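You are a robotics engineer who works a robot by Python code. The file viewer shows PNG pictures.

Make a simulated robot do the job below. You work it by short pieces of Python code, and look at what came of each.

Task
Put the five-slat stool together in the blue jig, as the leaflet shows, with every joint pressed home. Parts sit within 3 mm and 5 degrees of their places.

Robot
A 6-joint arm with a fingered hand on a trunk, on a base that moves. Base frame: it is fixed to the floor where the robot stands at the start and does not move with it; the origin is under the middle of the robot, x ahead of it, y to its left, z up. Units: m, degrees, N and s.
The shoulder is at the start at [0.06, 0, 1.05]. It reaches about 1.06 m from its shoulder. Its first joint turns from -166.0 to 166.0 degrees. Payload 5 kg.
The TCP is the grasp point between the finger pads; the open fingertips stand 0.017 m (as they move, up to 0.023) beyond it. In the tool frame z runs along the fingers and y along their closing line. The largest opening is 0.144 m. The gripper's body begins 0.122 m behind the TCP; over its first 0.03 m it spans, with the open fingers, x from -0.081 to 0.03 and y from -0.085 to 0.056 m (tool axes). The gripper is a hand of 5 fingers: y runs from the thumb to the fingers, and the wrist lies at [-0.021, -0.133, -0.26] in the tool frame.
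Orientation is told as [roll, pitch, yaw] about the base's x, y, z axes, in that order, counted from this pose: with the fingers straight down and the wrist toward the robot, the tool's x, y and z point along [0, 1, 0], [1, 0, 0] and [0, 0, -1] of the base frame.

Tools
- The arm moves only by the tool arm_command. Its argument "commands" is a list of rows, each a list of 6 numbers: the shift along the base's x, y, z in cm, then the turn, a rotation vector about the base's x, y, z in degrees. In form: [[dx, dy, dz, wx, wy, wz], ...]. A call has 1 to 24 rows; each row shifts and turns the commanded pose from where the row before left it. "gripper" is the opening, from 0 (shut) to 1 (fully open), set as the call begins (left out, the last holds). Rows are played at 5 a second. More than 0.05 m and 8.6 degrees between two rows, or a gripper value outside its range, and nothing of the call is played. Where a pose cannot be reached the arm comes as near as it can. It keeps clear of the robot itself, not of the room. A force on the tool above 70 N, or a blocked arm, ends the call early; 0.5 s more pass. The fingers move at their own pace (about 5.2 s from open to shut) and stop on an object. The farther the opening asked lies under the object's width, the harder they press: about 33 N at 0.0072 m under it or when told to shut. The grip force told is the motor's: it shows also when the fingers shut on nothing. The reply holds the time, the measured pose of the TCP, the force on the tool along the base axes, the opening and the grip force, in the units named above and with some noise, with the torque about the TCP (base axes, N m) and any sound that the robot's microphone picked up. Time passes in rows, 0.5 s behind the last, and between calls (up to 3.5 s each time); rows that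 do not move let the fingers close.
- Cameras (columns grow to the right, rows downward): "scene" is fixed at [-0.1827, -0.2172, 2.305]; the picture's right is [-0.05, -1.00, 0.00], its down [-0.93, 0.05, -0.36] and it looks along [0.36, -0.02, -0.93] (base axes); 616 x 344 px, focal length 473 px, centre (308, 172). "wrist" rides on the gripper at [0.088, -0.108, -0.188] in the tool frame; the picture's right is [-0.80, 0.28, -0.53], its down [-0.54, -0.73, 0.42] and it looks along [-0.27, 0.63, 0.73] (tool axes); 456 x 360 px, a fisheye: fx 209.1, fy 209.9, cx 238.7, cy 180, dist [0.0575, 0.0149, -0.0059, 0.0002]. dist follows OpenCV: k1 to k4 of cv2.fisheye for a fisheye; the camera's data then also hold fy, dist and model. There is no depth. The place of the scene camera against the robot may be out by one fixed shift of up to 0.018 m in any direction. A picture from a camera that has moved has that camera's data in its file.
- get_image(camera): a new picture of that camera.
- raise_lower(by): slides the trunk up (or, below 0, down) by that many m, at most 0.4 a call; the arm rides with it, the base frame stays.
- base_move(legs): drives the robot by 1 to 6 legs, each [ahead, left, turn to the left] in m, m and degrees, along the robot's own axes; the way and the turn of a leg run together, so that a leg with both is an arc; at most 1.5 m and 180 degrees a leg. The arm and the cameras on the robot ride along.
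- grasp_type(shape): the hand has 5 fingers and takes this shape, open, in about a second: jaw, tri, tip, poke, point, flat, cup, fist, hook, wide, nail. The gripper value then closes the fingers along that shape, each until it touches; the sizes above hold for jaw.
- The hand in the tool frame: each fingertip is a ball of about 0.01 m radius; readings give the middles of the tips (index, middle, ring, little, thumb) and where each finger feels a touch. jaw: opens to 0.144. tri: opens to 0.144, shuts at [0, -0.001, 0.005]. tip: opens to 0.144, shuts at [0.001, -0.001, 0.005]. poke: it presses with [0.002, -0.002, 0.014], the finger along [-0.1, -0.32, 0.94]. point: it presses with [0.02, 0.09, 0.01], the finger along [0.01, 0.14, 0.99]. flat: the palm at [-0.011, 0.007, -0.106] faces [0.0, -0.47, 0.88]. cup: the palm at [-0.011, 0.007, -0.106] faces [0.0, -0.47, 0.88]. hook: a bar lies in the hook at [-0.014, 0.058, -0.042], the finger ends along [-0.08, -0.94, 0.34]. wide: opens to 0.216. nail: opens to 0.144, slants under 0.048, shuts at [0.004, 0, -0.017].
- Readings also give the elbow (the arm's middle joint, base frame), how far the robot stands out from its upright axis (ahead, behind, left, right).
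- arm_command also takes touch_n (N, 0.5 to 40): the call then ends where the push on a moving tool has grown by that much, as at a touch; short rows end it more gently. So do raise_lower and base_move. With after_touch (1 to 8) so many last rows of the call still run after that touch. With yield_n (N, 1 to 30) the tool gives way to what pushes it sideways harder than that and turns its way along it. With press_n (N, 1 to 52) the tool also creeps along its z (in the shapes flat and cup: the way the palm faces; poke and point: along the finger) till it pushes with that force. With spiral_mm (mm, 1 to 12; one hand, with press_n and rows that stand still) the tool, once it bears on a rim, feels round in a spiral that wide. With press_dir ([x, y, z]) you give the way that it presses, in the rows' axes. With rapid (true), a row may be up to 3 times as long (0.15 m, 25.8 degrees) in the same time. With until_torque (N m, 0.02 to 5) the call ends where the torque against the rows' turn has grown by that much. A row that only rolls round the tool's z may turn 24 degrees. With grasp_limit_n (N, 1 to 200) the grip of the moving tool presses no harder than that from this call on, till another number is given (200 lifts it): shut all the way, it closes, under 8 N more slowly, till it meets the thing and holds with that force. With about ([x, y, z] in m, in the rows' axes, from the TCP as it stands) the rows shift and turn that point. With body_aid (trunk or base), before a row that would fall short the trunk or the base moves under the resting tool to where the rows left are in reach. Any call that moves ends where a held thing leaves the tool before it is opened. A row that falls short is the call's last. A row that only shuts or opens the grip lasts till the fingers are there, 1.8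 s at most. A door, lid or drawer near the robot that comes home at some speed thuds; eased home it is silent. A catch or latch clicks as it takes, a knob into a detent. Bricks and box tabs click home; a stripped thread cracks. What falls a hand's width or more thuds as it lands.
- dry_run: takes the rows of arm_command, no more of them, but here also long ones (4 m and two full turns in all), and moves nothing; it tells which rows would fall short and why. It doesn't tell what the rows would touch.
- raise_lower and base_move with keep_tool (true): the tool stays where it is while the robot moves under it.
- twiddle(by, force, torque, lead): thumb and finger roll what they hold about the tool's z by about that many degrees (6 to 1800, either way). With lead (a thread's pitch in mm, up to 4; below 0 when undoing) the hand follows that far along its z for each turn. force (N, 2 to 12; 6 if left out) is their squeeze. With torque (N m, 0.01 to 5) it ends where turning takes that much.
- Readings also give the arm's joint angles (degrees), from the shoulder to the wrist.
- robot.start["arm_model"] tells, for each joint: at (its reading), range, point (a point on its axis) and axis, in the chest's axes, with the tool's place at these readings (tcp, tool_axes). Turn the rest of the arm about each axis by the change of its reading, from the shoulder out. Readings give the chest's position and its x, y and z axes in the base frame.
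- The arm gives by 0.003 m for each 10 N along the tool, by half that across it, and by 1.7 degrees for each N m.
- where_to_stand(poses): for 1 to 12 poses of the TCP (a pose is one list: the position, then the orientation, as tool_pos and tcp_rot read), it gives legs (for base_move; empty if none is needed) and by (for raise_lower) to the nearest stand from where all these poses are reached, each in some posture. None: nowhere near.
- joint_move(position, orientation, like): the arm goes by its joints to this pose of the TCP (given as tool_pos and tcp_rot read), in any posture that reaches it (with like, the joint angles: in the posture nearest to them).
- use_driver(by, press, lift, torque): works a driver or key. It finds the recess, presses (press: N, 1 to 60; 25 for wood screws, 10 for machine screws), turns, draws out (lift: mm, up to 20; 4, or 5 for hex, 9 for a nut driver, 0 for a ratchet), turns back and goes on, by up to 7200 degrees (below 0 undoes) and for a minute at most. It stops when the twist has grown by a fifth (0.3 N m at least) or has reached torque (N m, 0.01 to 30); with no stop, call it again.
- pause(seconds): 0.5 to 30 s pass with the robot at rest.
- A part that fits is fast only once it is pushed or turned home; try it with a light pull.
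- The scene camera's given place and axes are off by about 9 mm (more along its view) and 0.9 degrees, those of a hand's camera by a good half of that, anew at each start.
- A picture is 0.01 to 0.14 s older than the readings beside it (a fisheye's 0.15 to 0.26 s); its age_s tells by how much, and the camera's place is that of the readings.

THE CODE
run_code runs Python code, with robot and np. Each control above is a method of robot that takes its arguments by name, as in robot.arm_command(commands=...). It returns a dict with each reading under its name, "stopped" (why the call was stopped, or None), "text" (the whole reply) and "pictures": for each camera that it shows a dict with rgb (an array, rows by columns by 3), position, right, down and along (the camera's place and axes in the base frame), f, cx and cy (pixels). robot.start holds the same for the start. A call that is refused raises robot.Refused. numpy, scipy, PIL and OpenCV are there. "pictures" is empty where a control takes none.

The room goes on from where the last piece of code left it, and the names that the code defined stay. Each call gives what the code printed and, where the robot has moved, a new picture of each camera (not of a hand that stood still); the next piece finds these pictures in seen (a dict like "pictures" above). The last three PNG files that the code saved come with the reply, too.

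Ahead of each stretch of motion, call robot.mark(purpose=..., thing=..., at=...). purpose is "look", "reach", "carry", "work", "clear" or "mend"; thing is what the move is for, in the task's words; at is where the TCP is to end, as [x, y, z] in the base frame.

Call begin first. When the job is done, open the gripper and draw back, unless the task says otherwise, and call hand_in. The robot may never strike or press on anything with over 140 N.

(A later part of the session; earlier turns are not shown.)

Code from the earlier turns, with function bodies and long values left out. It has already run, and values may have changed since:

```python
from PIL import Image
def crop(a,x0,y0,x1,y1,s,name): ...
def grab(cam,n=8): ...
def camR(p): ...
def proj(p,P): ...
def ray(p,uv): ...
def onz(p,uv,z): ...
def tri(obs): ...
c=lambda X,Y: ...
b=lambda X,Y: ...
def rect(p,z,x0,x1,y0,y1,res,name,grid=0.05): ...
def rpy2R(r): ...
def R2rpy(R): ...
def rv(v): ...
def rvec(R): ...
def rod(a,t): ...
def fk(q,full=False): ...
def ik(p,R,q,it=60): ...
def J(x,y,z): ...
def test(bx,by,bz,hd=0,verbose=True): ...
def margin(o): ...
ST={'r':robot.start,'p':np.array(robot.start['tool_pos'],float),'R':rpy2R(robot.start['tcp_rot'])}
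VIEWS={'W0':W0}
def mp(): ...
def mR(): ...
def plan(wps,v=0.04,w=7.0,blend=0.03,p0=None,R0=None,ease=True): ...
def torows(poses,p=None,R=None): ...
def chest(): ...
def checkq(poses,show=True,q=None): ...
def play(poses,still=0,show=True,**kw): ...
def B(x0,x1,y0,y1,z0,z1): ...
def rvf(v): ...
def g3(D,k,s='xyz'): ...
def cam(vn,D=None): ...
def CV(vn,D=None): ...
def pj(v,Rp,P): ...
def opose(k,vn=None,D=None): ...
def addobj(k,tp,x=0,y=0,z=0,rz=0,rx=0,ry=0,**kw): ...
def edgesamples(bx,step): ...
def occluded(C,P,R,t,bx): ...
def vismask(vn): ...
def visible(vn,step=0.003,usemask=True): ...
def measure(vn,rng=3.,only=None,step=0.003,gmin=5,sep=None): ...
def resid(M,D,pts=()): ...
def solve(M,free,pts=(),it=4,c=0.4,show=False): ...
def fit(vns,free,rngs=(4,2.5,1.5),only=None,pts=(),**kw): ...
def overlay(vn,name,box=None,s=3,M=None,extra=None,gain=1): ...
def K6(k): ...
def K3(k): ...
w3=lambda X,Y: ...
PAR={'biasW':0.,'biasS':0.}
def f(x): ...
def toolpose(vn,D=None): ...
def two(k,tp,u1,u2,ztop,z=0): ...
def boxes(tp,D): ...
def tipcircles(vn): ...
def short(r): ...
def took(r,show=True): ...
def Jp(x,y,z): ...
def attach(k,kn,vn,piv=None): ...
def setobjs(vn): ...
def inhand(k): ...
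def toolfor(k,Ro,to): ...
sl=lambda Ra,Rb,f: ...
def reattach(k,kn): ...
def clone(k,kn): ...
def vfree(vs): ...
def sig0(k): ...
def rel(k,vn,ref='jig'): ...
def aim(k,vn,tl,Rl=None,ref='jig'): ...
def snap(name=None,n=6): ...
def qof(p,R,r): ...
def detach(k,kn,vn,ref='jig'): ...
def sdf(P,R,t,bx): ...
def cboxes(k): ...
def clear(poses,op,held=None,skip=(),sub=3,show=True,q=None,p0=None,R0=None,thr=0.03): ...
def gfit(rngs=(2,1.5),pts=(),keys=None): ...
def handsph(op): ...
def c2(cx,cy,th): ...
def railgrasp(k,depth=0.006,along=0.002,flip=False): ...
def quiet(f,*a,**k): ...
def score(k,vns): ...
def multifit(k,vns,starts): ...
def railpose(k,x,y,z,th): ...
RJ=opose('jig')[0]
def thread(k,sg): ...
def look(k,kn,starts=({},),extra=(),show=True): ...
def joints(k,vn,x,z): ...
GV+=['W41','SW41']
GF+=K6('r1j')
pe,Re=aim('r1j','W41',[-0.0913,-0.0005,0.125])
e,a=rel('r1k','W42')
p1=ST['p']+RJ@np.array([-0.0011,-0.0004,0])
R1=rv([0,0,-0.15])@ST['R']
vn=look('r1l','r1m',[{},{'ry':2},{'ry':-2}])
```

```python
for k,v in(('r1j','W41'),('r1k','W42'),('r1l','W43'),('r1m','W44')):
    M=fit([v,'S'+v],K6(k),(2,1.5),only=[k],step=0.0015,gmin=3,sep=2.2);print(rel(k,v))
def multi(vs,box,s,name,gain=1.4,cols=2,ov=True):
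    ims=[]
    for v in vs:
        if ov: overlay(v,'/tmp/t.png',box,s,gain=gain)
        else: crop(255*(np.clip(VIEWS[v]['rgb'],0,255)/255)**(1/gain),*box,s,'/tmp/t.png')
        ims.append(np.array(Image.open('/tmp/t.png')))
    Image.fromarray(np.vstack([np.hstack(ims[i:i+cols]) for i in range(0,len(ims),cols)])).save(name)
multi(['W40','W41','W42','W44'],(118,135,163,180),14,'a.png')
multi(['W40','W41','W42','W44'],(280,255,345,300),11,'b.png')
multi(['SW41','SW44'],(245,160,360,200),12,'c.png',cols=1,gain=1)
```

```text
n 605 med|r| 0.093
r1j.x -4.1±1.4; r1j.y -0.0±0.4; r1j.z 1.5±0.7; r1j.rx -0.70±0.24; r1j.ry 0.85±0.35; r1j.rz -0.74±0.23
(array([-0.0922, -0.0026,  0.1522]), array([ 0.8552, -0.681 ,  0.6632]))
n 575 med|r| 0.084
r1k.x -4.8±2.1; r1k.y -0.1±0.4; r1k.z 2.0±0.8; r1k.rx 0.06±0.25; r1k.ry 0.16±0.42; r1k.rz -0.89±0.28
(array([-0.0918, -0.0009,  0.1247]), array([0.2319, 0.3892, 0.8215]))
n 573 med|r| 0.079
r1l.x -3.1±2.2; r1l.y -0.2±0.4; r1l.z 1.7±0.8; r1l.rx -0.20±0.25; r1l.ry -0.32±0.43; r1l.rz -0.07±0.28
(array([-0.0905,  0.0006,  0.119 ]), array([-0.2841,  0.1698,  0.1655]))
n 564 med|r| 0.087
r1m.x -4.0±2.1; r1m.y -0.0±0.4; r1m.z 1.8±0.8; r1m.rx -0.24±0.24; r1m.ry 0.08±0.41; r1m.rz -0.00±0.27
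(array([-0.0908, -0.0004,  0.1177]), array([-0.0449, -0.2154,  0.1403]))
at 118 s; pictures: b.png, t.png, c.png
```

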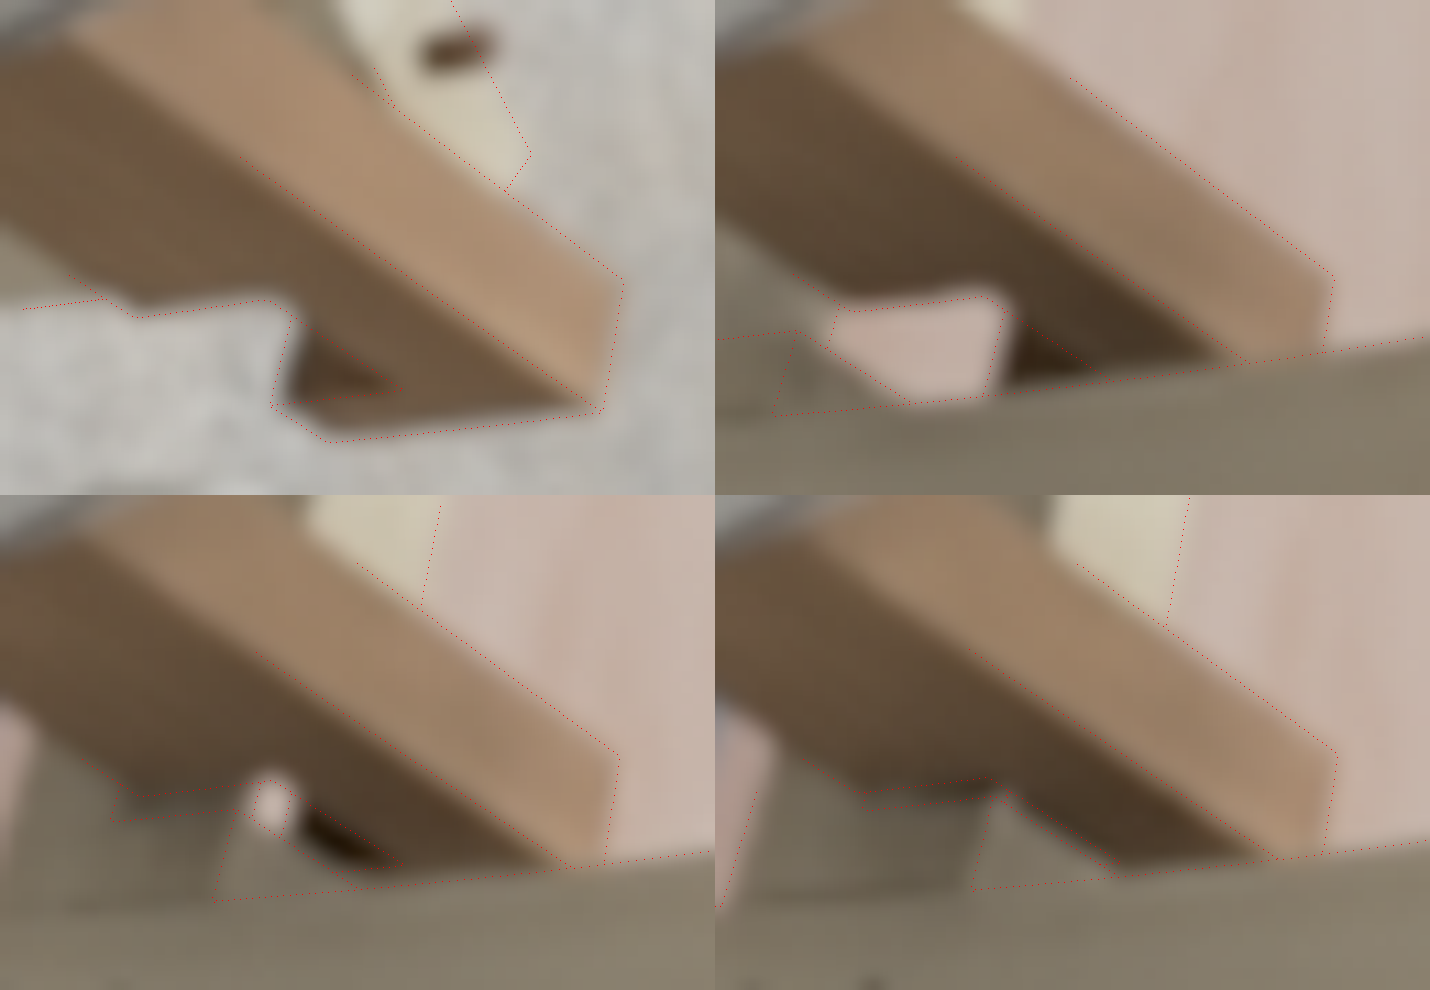

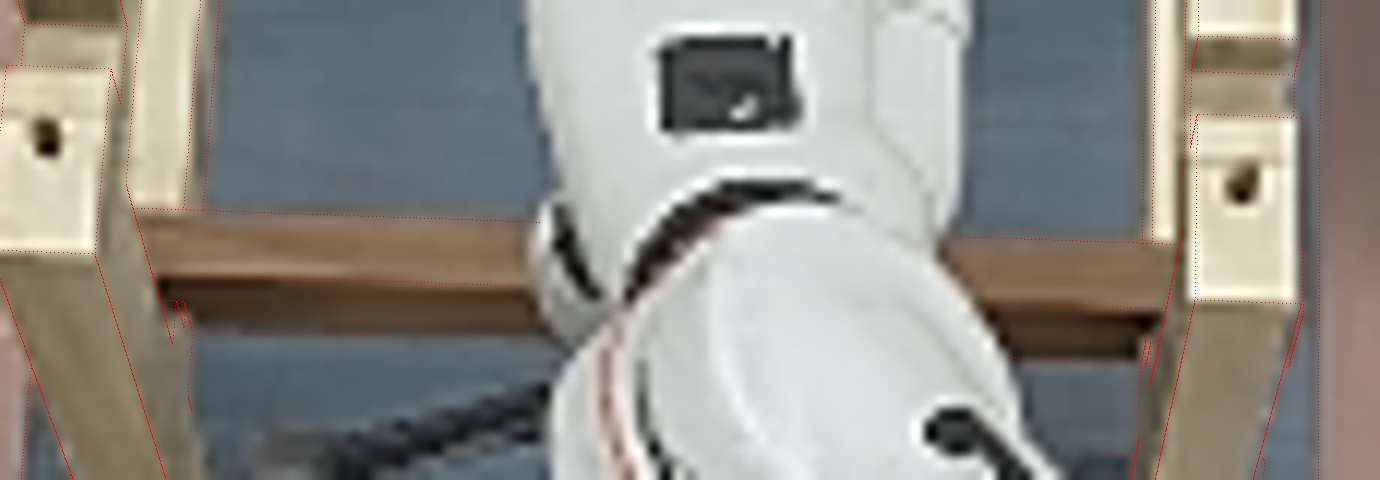

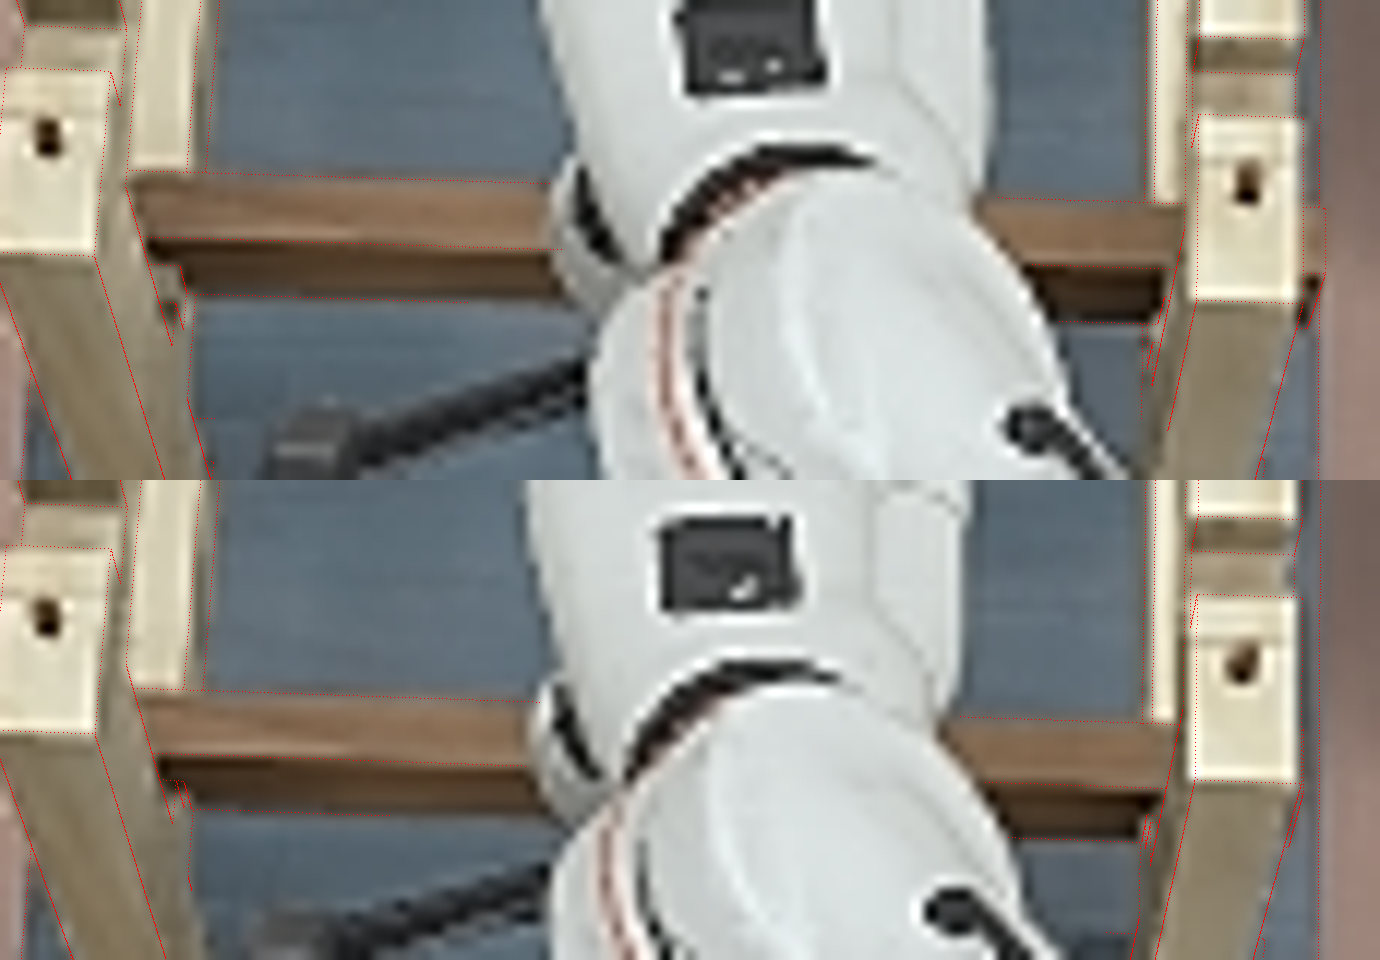

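```python
def blob(vn,uv,r=2.5):
    a=VIEWS[vn]['rgb'].mean(2);uv=np.array(uv,float)
    for i in range(4):
        x0,y0=int(uv[0]),int(uv[1]);n=int(r)+3;yy,xx=np.mgrid[y0-n:y0+n+1,x0-n:x0+n+1];p=a[yy,xx];d=np.hypot(xx+.5-uv[0],yy+.5-uv[1])
        bg=np.median(p[(d>r)&(d<r+1.3)]);w=np.clip(bg-p-5,0,None)*np.clip(r+.5-d,0,1)
        uv=np.array([(w*(xx+.5)).sum(),(w*(yy+.5)).sum()])/w.sum()
    return uv
for v in['SW38','SW41','SW42','SW43','SW44']:
    o=[]
    for F in['FL2','FR2']:
        R,t=opose(F)
        for x in(-0.122,0.122):
            u=pj(VIEWS[v],cam(v),(t+R@[x,0,PAR['f.H']+0.006])[None])[0];o.append((blob(v,u)-u)*3)
    print(v,np.round(o,1).tolist())
multi(['W40','W41','W42','W44'],(118,135,163,180),14,'a.png')
```

```text
SW38 [[0.0, -0.4], [-0.3, 1.0], [-1.1, -0.5], [-0.7, 0.7]]
SW41 [[0.0, -0.3], [-0.3, 1.0], [-1.2, -0.5], [-0.7, 0.7]]
SW42 [[-0.7, -0.5], [-0.8, 0.9], [-1.8, -0.5], [-1.3, 0.9]]
SW43 [[0.0, -0.4], [-0.3, 0.9], [-1.3, -0.6], [-0.8, 0.8]]
SW44 [[-0.3, -0.5], [-0.3, 1.0], [-2.3, -0.7], [-1.9, 0.9]]
at 118 s; pictures: t.png, a.png
```

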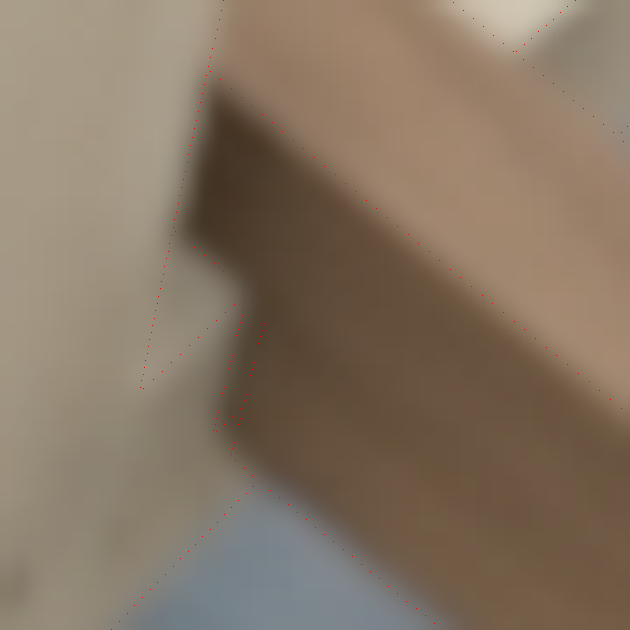

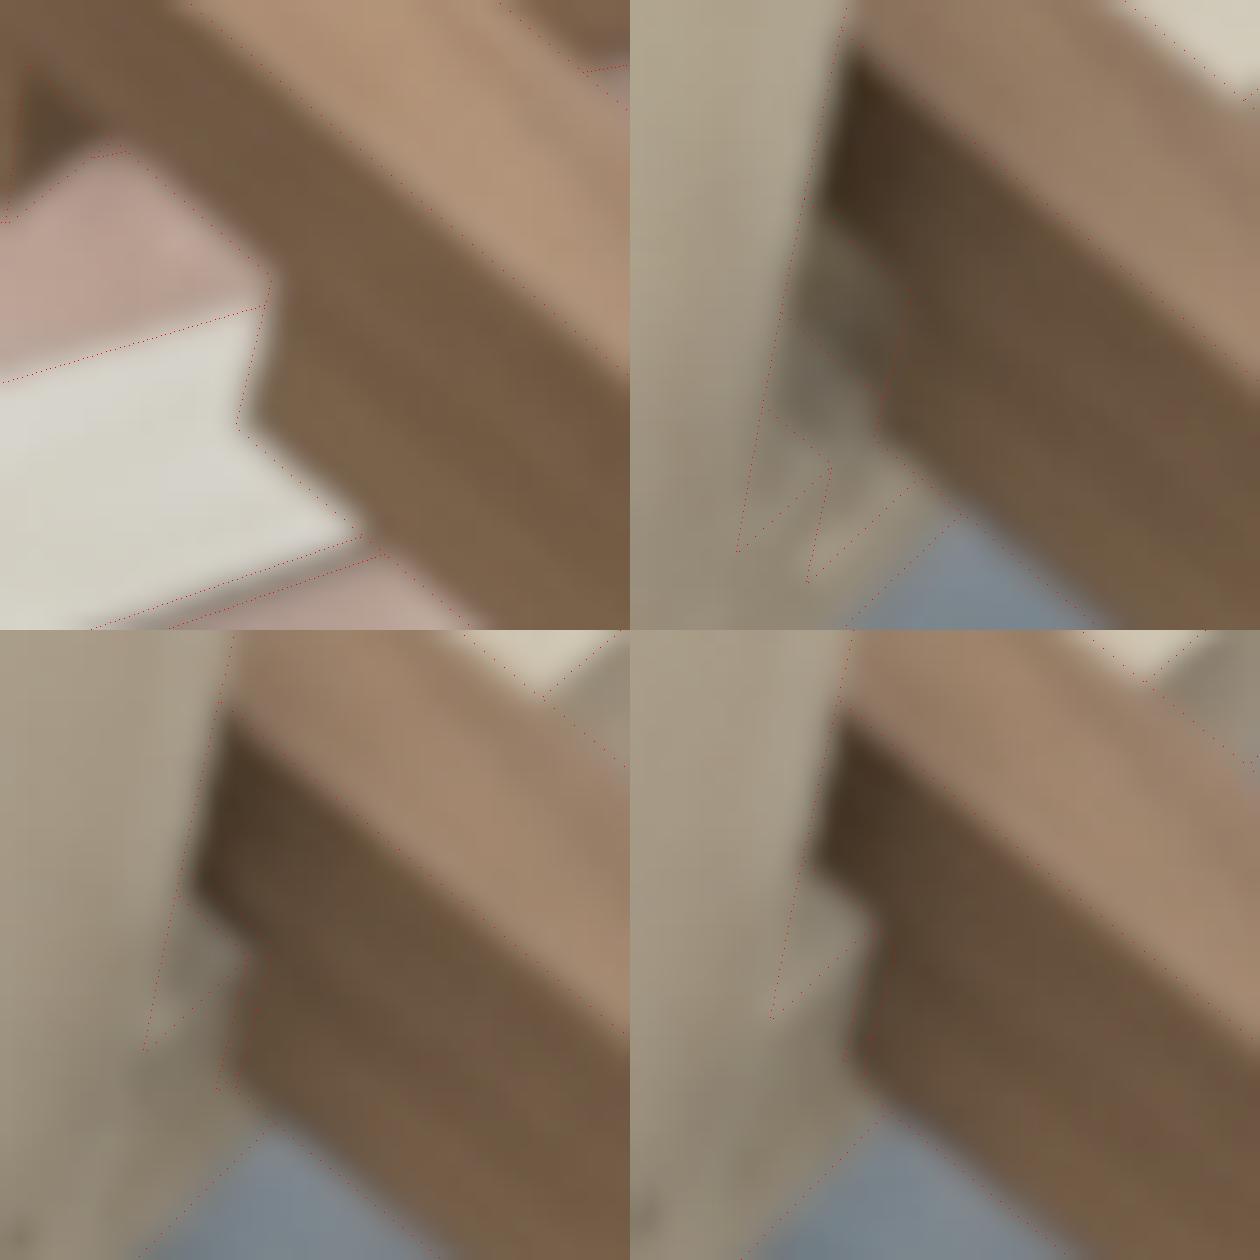

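```python
p1=ST['p']+RJ@np.array([0.0004,-0.0015,0.0025]);R1=rv([0,0,-0.1])@ST['R']
r=play([(p1,R1),(p1+[0,0,-0.002],R1)]+plan([(p1+[0,0,-0.025],R1)],v=0.004,ease=False,p0=p1+[0,0,-0.002],R0=R1),touch_n=9)
vn=look('r1m','r1n',[{},{'ry':2},{'ry':-2}]);joints('r1n',vn,-0.0913,PAR['f.z2'])
```

```text
clock: 120.0 | tool_pos: [0.3313, -0.227, 0.8328] | tcp_rot: [0.9, -0.3, 1.2] | contact_force: [0.2, -0.5, 3.9] | torque: [-0.1, 0.05, -0.09] | opening: 0.012 | finger_force: 33.1 | fingertips: [[0.0087, 0.0171, 0.005], [-0.0155, 0.015, 0.0052], [-0.0393, 0.0118, 0.0004], [-0.0608, 0.0152, -0.0169], [0.0005, -0.0175, 0.0039]] | touch: [[0.0104, 0.0096, 0.005], [-0.0144, 0.0082, 0.0053], [-0.0393, 0.005, -0.0007], -, [-0.0008, -0.0105, 0.0042]] | joint angles: [-33.5, -18.7, 0.0, 139.0, -45.8, 37.0, 49.5]
view W45 track err mm [-0.9  0.8  2.1] deg [ 0.07 -0.1   0.03]
best 165.4 {'ry': -2}
n 3887 med|r| 0.13
r1n.x -2.2±0.7; r1n.y -0.7±0.4; r1n.z 1.1±0.7; r1n.rx -0.13±0.26; r1n.ry -0.02±0.36; r1n.rz 0.21±0.23; W45.x 0.4±0.1; W45.y -0.1±0.1; W45.z 0.2±0.1; W45.rx 0.00±0.03; W45.ry 0.04±0.02; W45.rz 0.04±0.02
in jig mm [-91.4   0.5  96.7] deg [-0.15 -0.2  -0.19]
 end 1 [-90.9 145.1  96.3]
 end -1 [ -91.9 -144.    97.1]
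 joint FL3 [-0.5  0.1  0.2]
 joint FR3 [-0.3  0.9  1.6]
at 120 s; pictures: scene, wrist, a.png
```

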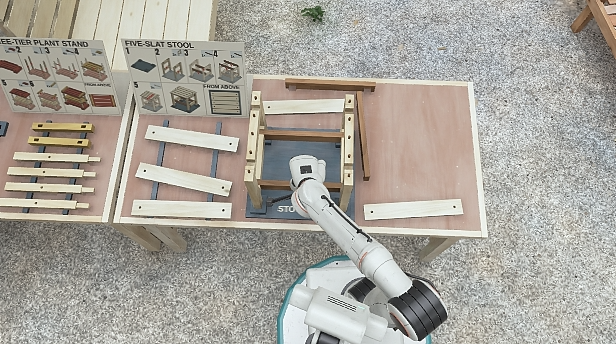

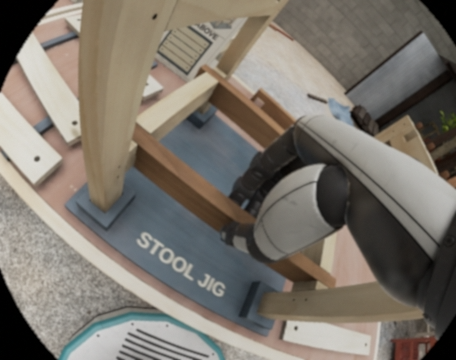

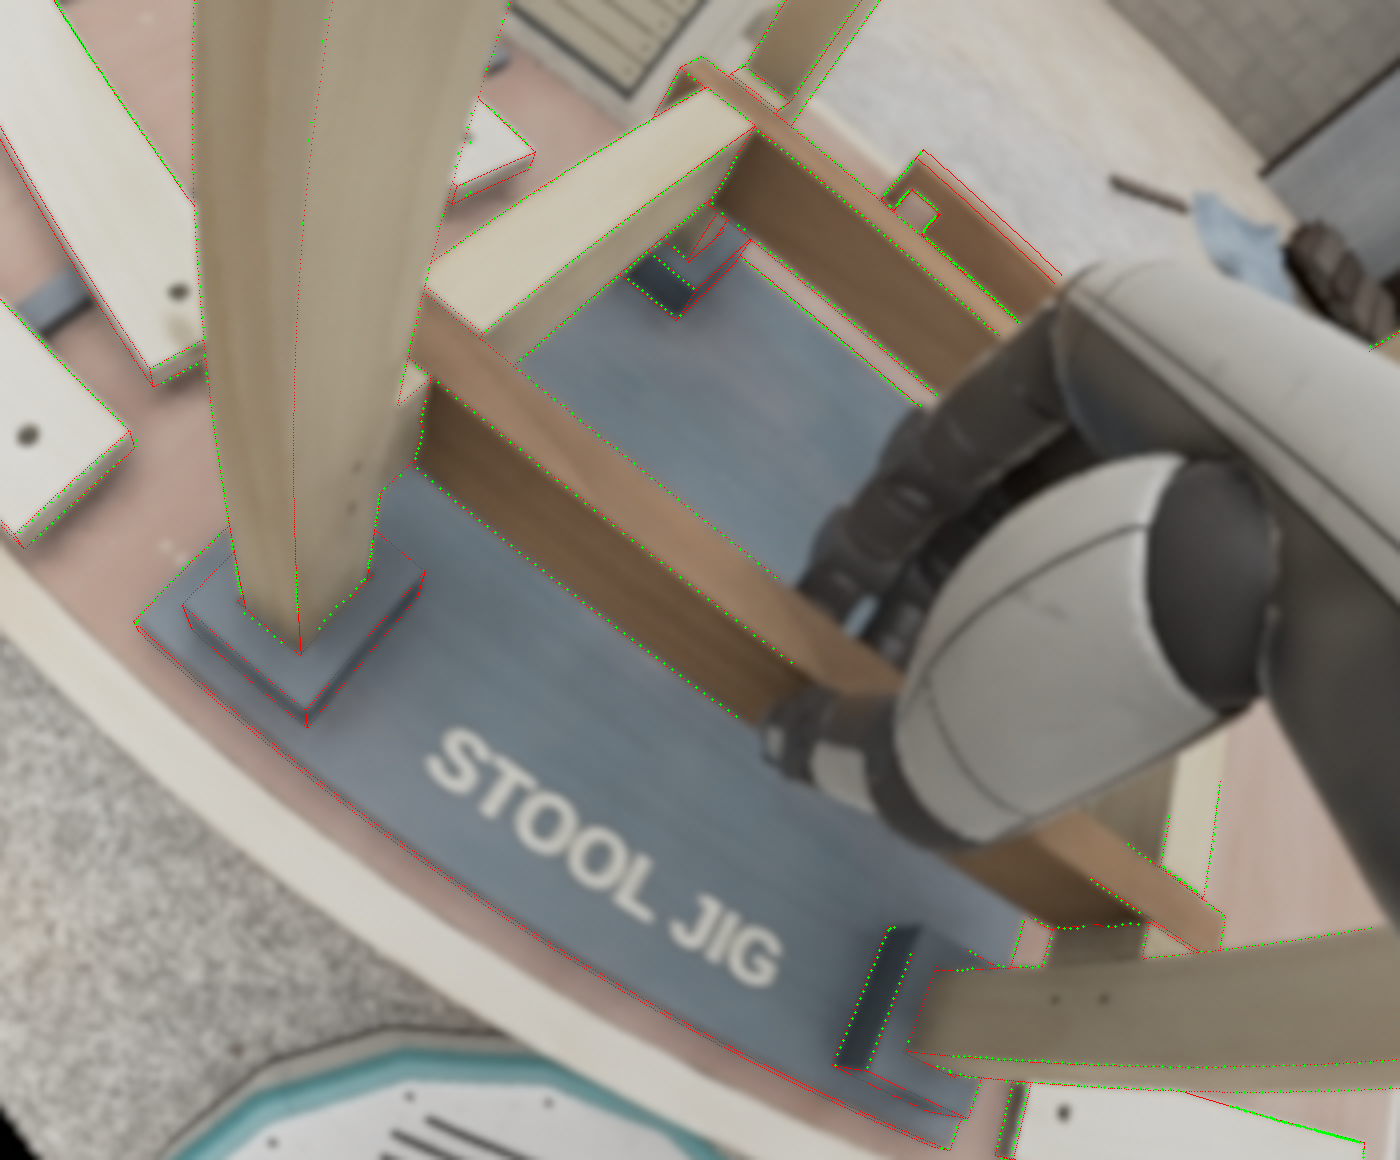

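```python
detach('r1n','RLN','W45')
Rp=ST['R'].copy();p0=ST['p'].copy();ztop=0.0965+PAR['r.h']
pL=Jp(-0.0925,0.07,ztop+0.019);pR=Jp(-0.0925,-0.03,ztop+0.019)
clear([(pL,Rp),(pL-[0,0,.01],Rp),(pR,Rp),(pR-[0,0,.01],Rp)],0.0,skip=['RLN'])
print(robot.dry_run(commands=torows([(pL,Rp),(pL-[0,0,.04],Rp),(pR,Rp),(pR-[0,0,.04],Rp)]))['text'])
```

```text
0 [-0.093  0.07   0.161] [-42. -13. 130. -50.  46.  55.] dq8  palm-FL3 26
1 [-0.093  0.07   0.151] [-42. -12. 131. -51.  44.  57.] dq1  palm-FL3 26
2 [-0.092 -0.03   0.161] [-28. -25. 140. -38.  40.  36.] dq20  palm-FR3 19
3 [-0.092 -0.03   0.151] [-28. -24. 141. -39.  38.  38.] dq1  palm-FR3 19
every row is in reach
fingertips at the last pose, as now bent (base frame): [[0.343, -0.249, 0.817], [0.342, -0.273, 0.817], [0.339, -0.297, 0.821], [0.342, -0.32, 0.838], [0.308, -0.259, 0.818]]
at 120 s; pictures: scene, wrist
```

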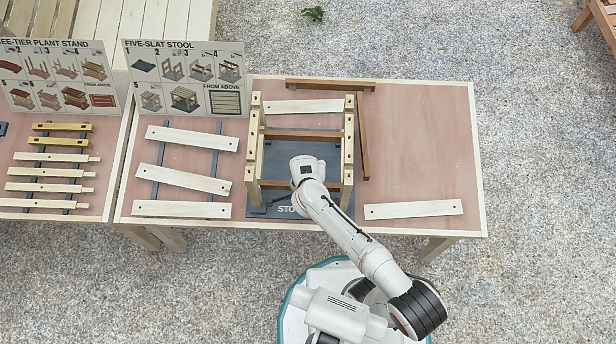

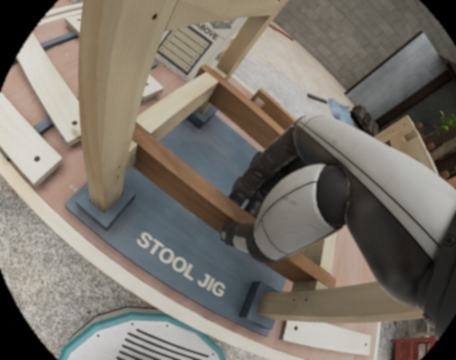

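```python
robot.mark(purpose='work',thing='second lower rail',at=(pL-[0,0,0.004]).tolist())
r=play([(p0,Rp),(p0+[0,0,0.001],Rp),(p0+[0,0,0.002],Rp)],gripper=0.17)
if r['finger_force']>2: play([],still=1,gripper=0.17)
play(plan([(p0+[0,0,0.034],Rp)],v=0.02,ease=False),show=False)
play(plan([(pL+[0,0,0.004],Rp)],v=0.02),still=1,gripper=0)
r=play([],still=10,press_n=50)
vn=snap();M=fit([vn,'S'+vn],K6('RLN')+K6(vn)+['FL3.z'],(3,1.5));joints('RLN',vn,-0.0913,PAR['f.z2'])
overlay(vn,'a.png',(30,50,380,340),4,M,gain=1.3,extra=tipcircles(vn))
```

```text
clock: 122.0 | tool_pos: [0.3309, -0.2274, 0.8331] | tcp_rot: [0.8, -0.1, 1.4] | contact_force: [0.1, -0.3, -0.3] | torque: [0.0, -0.06, 0.02] | opening: 0.0237 | finger_force: 0.0 | fingertips: [[0.0087, 0.0239, 0.0058], [-0.0151, 0.0222, 0.0063], [-0.0386, 0.0232, 0.0009], [-0.0608, 0.0253, -0.0171], [0.0007, -0.023, 0.0044]] | joint angles: [-33.5, -18.8, 0.0, 139.3, -45.7, 36.7, 49.5]
clock: 124.5 | tool_pos: [0.336, -0.1591, 0.8654] | tcp_rot: [0.8, -0.1, 1.4] | contact_force: [0.4, 0.7, -0.1] | torque: [-0.02, 0.01, 0.0] | opening: 0.0 | finger_force: 2.7 | fingertips: [[0.0088, 0.0082, 0.0059], [-0.0164, 0.0051, 0.0051], [-0.0397, 0.0065, 0.0001], [-0.0599, 0.0099, -0.0166], [-0.0012, -0.0061, 0.0031]] | joint angles: [-42.7, -13.2, 0.0, 129.7, -49.6, 46.3, 53.8]
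clock: 127.0 | tool_pos: [0.3396, -0.1574, 0.8569] | tcp_rot: [1.8, -1.8, 1.4] | contact_force: [2.1, -8.3, 48.6] | mean force: [1.82, -6.17, 35.31] | torque: [0.21, -0.19, -0.1] | opening: 0.0 | finger_force: 18.2 | fingertips: [[0.0088, 0.0017, 0.0042], [-0.0159, 0.0032, 0.004], [-0.0394, 0.0034, 0.0006], [-0.0592, 0.0063, -0.0179], [-0.0025, -0.0097, 0.004]] | touch: [[0.0071, 0.0031, 0.0145], [-0.013, -0.0021, 0.0121], -, -, -] | joint angles: [-42.5, -12.6, 0.0, 131.0, -51.8, 42.9, 58.4]
view W46 track err mm [-0.2  0.3  0.4] deg [-0.    0.07 -0.02]
n 3550 med|r| 0.126
RLN.x -90.9±0.6; RLN.y 0.9±2.3; RLN.z 95.4±1.3; RLN.rx -0.55±0.62; RLN.ry 0.08±0.32; RLN.rz -0.36±0.34; W46.x 0.0±0.1; W46.y -0.5±0.1; W46.z 0.5±0.2; W46.rx 0.02±0.02; W46.ry 0.04±0.03; W46.rz -0.08±0.02; FL3.z 11.6±0.2
 joint FL3 [ 0.5  0.6 -1. ]
 joint FR3 [-0.1  1.4  1.4]
at 127 s; pictures: scene, wrist, a.png
```

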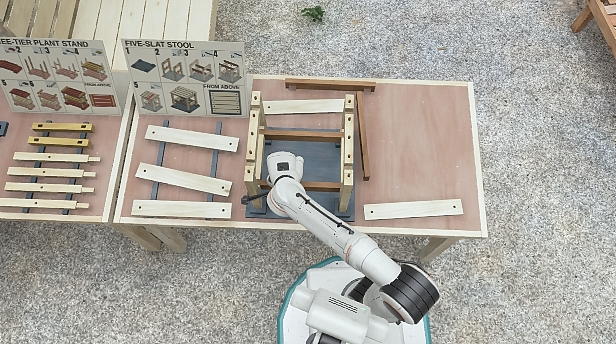

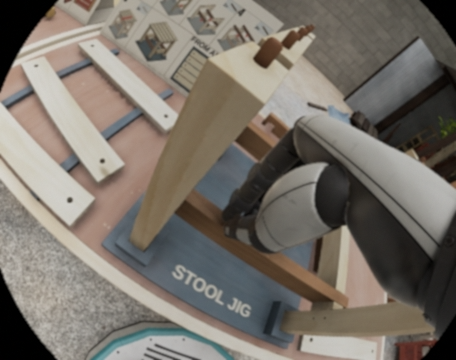

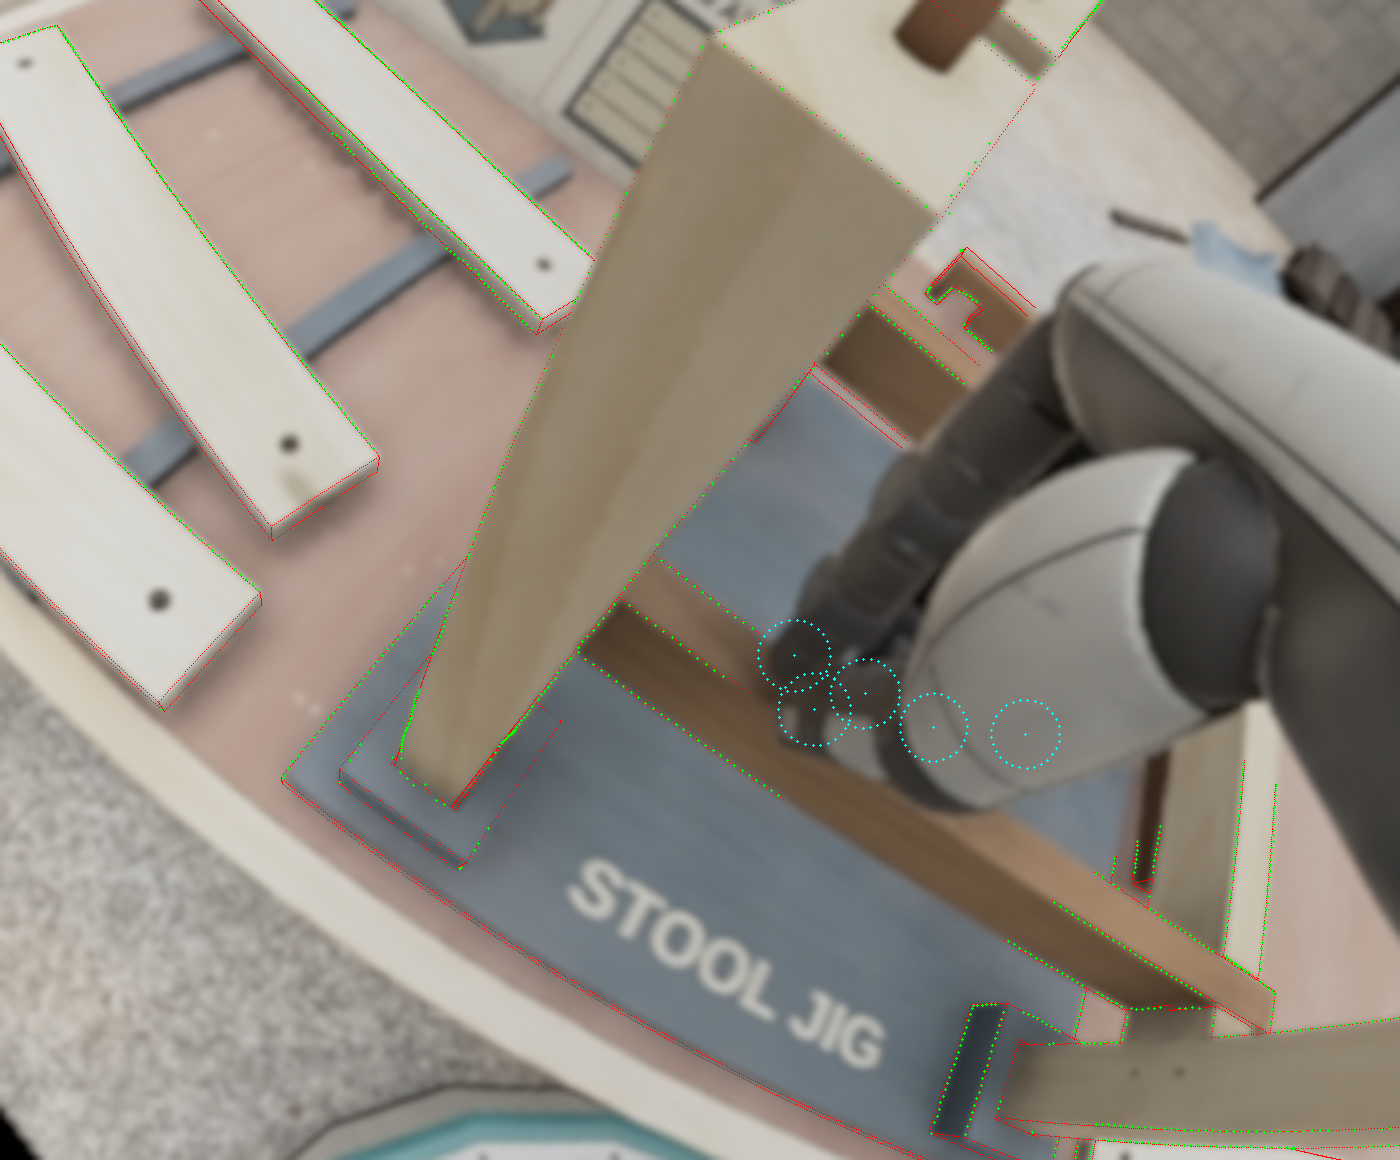

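```python
import re,json
def resync(R=None):
    t=robot.dry_run(commands=[[0]*6])['text'];ft=np.array(json.loads(re.search(r'\[\[.*\]\]',t).group(0)))
    R=ST['R'] if R is None else R
    ST['p']=(ft-np.array(ST['r']['fingertips'])@R.T).mean(0);ST['R']=R;print('cmd',ST['p'],'meas',mp())
resync(Rp)
```

```text
cmd [ 0.335  -0.1582  0.8339] meas [ 0.3396 -0.1574  0.8569]
at 127 s; pictures: scene, wrist
```

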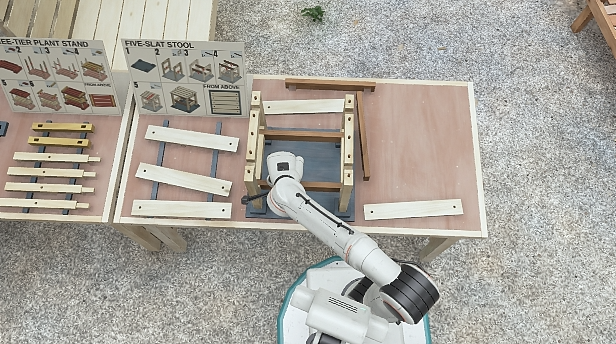

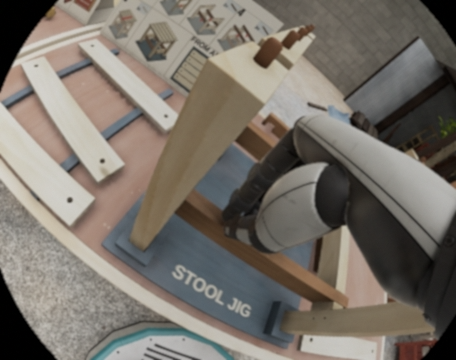

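```python
robot.mark(purpose='work',thing='second lower rail',at=(pR-[0,0,0.004]).tolist())
play([(pL+[0,0,-0.008],Rp),(pL+[0,0,0.008],Rp)]+plan([((pL+pR)/2+[0,0,0.014],Rp),(pR+[0,0,0.002],Rp)],v=0.035,p0=pL+[0,0,0.008]))
r=play([],still=10,press_n=52);resync(Rp)
pg=Jp(-0.0915,0.003,ztop-0.007)
robot.mark(purpose='work',thing='second lower rail',at=pg.tolist())
play([(pR+[0,0,-0.008],Rp),(pR+[0,0,0.006],Rp)],show=False)
play(plan([(pg+[0,0,0.031],Rp)],v=0.012),gripper=0.2)
r=play(plan([(pg,Rp)],v=0.016,ease=False),touch_n=6)
r=play([],still=1,gripper=0)
va=snap()
r=play([(pg+[0,0,0.002],Rp),(pg+[0,0,0.004],Rp)],still=2)
vn=snap();clone('RLN','RLNp');setobjs(vn)
M=fit([va,'S'+va],K6('RLN')+K6(va)+['FL3.z','FR3.z'],(3,1.5));joints('RLN',va,-0.0913,PAR['f.z2'])
M=fit([vn,'S'+vn],K6('RLNp')+K6(vn)+['FL3.z','FR3.z'],(4,2.5,1.5));joints('RLNp',vn,-0.0913,PAR['f.z2'])
overlay(vn,'a.png',(30,50,380,340),4,M,gain=1.3)
```

```text
clock: 128.9 | tool_pos: [0.3269, -0.2589, 0.8643] | tcp_rot: [0.8, -0.1, 1.3] | contact_force: [-0.2, 0.0, -1.0] | torque: [-0.01, -0.05, -0.03] | opening: 0.0 | finger_force: 3.0 | fingertips: [[0.0095, 0.006, 0.0063], [-0.016, 0.0063, 0.0046], [-0.0391, 0.0066, 0.0006], [-0.0597, 0.0097, -0.0166], [-0.0024, -0.0092, 0.0033]] | joint angles: [-28.1, -24.9, 0.0, 139.3, -37.6, 39.8, 35.2]
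clock: 131.4 | tool_pos: [0.3324, -0.2583, 0.8581] | tcp_rot: [1.4, -1.4, 1.3] | contact_force: [-0.3, -7.9, 52.5] | mean force: [-0.37, -4.8, 37.49] | torque: [0.09, -0.03, -0.18] | opening: 0.0 | finger_force: 15.1 | fingertips: [[0.0077, 0.0006, 0.0043], [-0.0158, 0.0027, 0.0037], [-0.0393, 0.0034, -0.0004], [-0.0606, 0.0061, -0.0172], [-0.0031, -0.0118, 0.0051]] | touch: [[0.0049, 0.0013, 0.0145], [-0.0099, -0.0021, 0.0129], -, -, [-0.0031, -0.0102, 0.0128]] | joint angles: [-28.2, -24.0, 0.0, 140.1, -39.4, 36.7, 39.1]
cmd [ 0.328  -0.2588  0.8326] meas [ 0.3324 -0.2583  0.8581]
clock: 134.1 | tool_pos: [0.3316, -0.2262, 0.8666] | tcp_rot: [0.6, -0.2, 1.2] | contact_force: [-0.8, 0.7, 0.0] | torque: [-0.06, 0.02, 0.04] | opening: 0.0295 | finger_force: 0.1 | fingertips: [[0.0082, 0.0236, 0.0059], [-0.0155, 0.0248, 0.0054], [-0.0385, 0.0253, -0.0001], [-0.06, 0.0285, -0.0171], [0.0002, -0.0263, 0.0045]] | joint angles: [-33.7, -21.1, 0.0, 136.0, -43.1, 42.5, 43.0]
clock: 135.8 | tool_pos: [0.3299, -0.2265, 0.8376] | tcp_rot: [0.9, -0.1, 1.2] | contact_force: [0.1, -1.0, -1.2] | torque: [0.03, 0.01, 0.01] | opening: 0.0295 | finger_force: 0.1 | fingertips: [[0.0082, 0.0236, 0.0059], [-0.0155, 0.0248, 0.0054], [-0.0385, 0.0253, -0.0001], [-0.06, 0.0285, -0.0171], [0.0005, -0.0241, 0.0031]] | joint angles: [-33.6, -19.2, 0.0, 139.1, -45.7, 37.5, 49.1]
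clock: 137.3 | tool_pos: [0.3303, -0.2271, 0.8359] | tcp_rot: [0.9, -0.1, 1.2] | contact_force: [-1.4, -1.9, -1.0] | mean force: [0.09, -0.49, 0.11] | torque: [0.12, -0.03, 0.07] | opening: 0.0138 | finger_force: 33.0 | fingertips: [[0.0092, 0.0179, 0.0044], [-0.0151, 0.0168, 0.0057], [-0.0386, 0.0137, 0.0003], [-0.0612, 0.0167, -0.0168], [0.0012, -0.016, 0.0029]] | touch: [[0.0108, 0.0114, 0.0048], [-0.0136, 0.0082, 0.0046], [-0.0378, 0.0055, -0.0003], -, [-0.0011, -0.0087, 0.0041]] | joint angles: [-33.6, -19.1, 0.0, 139.1, -45.6, 37.3, 49.1]
view W47 track err mm [-1.3 -0.8 -0.2] deg [ 0.07 -0.05  0.07]
clock: 138.2 | tool_pos: [0.3307, -0.2269, 0.8409] | tcp_rot: [0.7, -0.2, 1.3] | contact_force: [-0.2, -1.4, -0.9] | mean force: [-0.2, -1.49, -1.78] | torque: [-0.05, -0.01, 0.1] | opening: 0.0138 | finger_force: 33.4 | fingertips: [[0.0092, 0.0179, 0.0044], [-0.0151, 0.0168, 0.0057], [-0.0386, 0.0137, 0.0003], [-0.0612, 0.0167, -0.0168], [0.0012, -0.016, 0.0029]] | touch: [[0.0101, 0.0123, 0.0053], [-0.0138, 0.0085, 0.005], [-0.0389, 0.0063, 0.0], -, [-0.0006, -0.0093, 0.0039]] | joint angles: [-33.7, -19.3, 0.0, 138.7, -45.4, 38.0, 48.3]
view W48 track err mm [-0.4 -0.7  0.3] deg [-0.17 -0.06  0.09]
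n 3838 med|r| 0.131
RLN.x -91.6±0.3; RLN.y 1.0±0.5; RLN.z 96.5±0.7; RLN.rx -0.02±0.37; RLN.ry 0.65±0.24; RLN.rz -0.25±0.23; W47.x 0.5±0.1; W47.y -0.3±0.1; W47.z -0.3±0.1; W47.rx 0.04±0.03; W47.ry -0.11±0.03; W47.rz 0.01±0.02; FL3.z 11.9±0.2; FR3.z 12.1±0.3
 joint FL3 [-0.3  0.5  1.1]
 joint FR3 [-0.3  1.3  0.9]
n 3812 med|r| 0.128
RLNp.x -91.8±0.3; RLNp.y 0.5±0.5; RLNp.z 100.4±0.6; RLNp.rx -1.12±0.34; RLNp.ry 0.71±0.23; RLNp.rz -0.22±0.22; W48.x -0.3±0.1; W48.y -0.1±0.1; W48.z -1.2±0.1; W48.rx 0.15±0.03; W48.ry -0.08±0.03; W48.rz 0.02±0.02; FL3.z 12.0±0.2; FR3.z 12.1±0.3
 joint FL3 [-0.5  0.4  2.1]
 joint FR3 [-0.4  1.3  7.5]
at 138 s; pictures: scene, wrist, a.png
```

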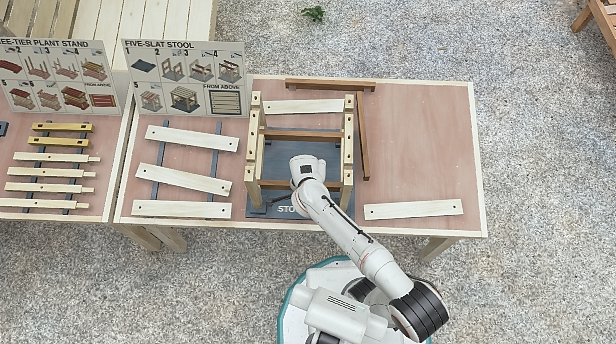

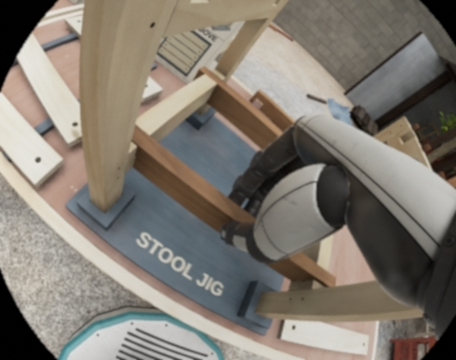

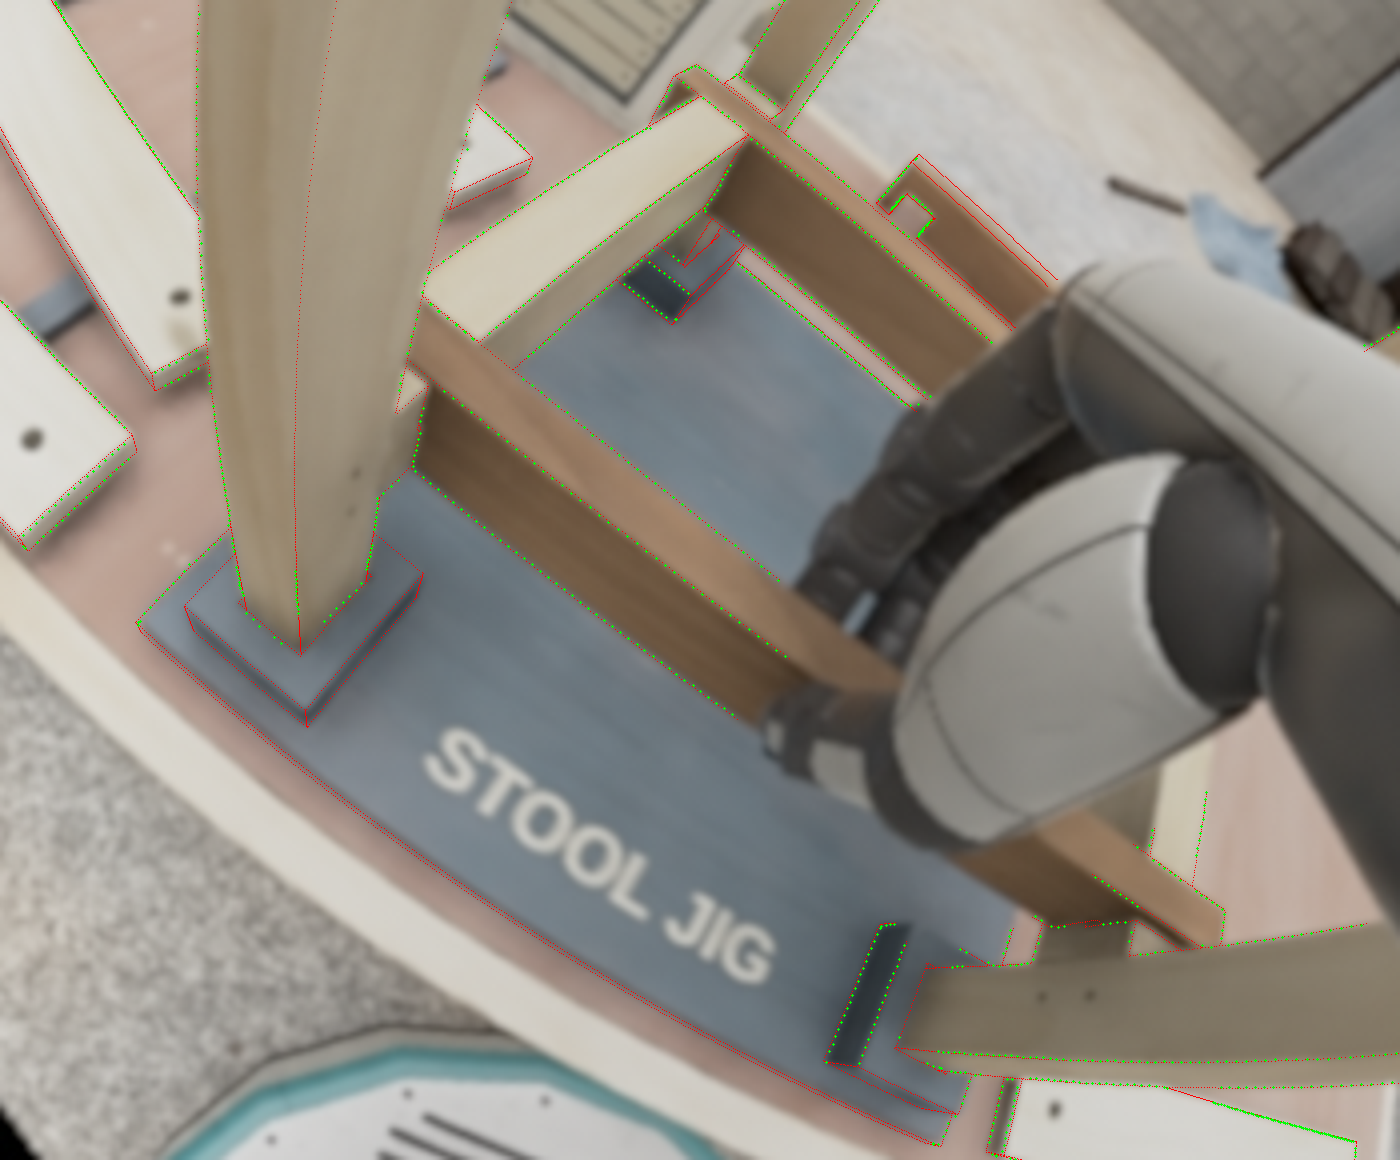

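```python
r=play([(pg+[0,0,0.007],Rp)],still=2)
vn=snap();clone('RLNp','RLNq');setobjs(vn)
M=fit([vn,'S'+vn],K6('RLNq')+K6(vn)+['FL3.z','FR3.z'],(4,2.5,1.5));joints('RLNq',vn,-0.0913,PAR['f.z2'])
multi(['W47',vn],(110,105,180,185),10,'a.png',ov=False,gain=1.2)
```

```text
clock: 138.9 | tool_pos: [0.3309, -0.2269, 0.8424] | tcp_rot: [0.6, -0.2, 1.3] | contact_force: [0.3, -2.0, -2.1] | mean force: [-0.55, -2.31, -1.8] | torque: [-0.09, -0.01, 0.07] | opening: 0.0138 | finger_force: 32.7 | fingertips: [[0.0092, 0.0179, 0.0044], [-0.0151, 0.0168, 0.0057], [-0.0391, 0.0131, 0.0006], [-0.0612, 0.0167, -0.0168], [0.0012, -0.016, 0.0029]] | touch: [[0.0094, 0.0118, 0.0052], [-0.0145, 0.0087, 0.0051], [-0.038, 0.006, -0.0005], -, [0.0001, -0.0095, 0.0045]] | joint angles: [-33.7, -19.5, 0.0, 138.4, -45.1, 38.6, 47.7]
view W49 track err mm [-0.2  0.   0.1] deg [-0.2  -0.05  0.11]
n 3803 med|r| 0.133
RLNq.x -91.6±0.3; RLNq.y 0.9±0.6; RLNq.z 102.9±0.6; RLNq.rx -1.69±0.36; RLNq.ry 0.81±0.24; RLNq.rz -0.40±0.24; W49.x -0.5±0.1; W49.y -0.8±0.1; W49.z -1.0±0.1; W49.rx 0.15±0.03; W49.ry -0.08±0.03; W49.rz 0.01±0.02; FL3.z 12.0±0.2; FR3.z 12.0±0.4
 joint FL3 [0.2 1.  3.1]
 joint FR3 [-0.6  2.  11.5]
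at 139 s; pictures: scene, wrist, t.png, a.png
```

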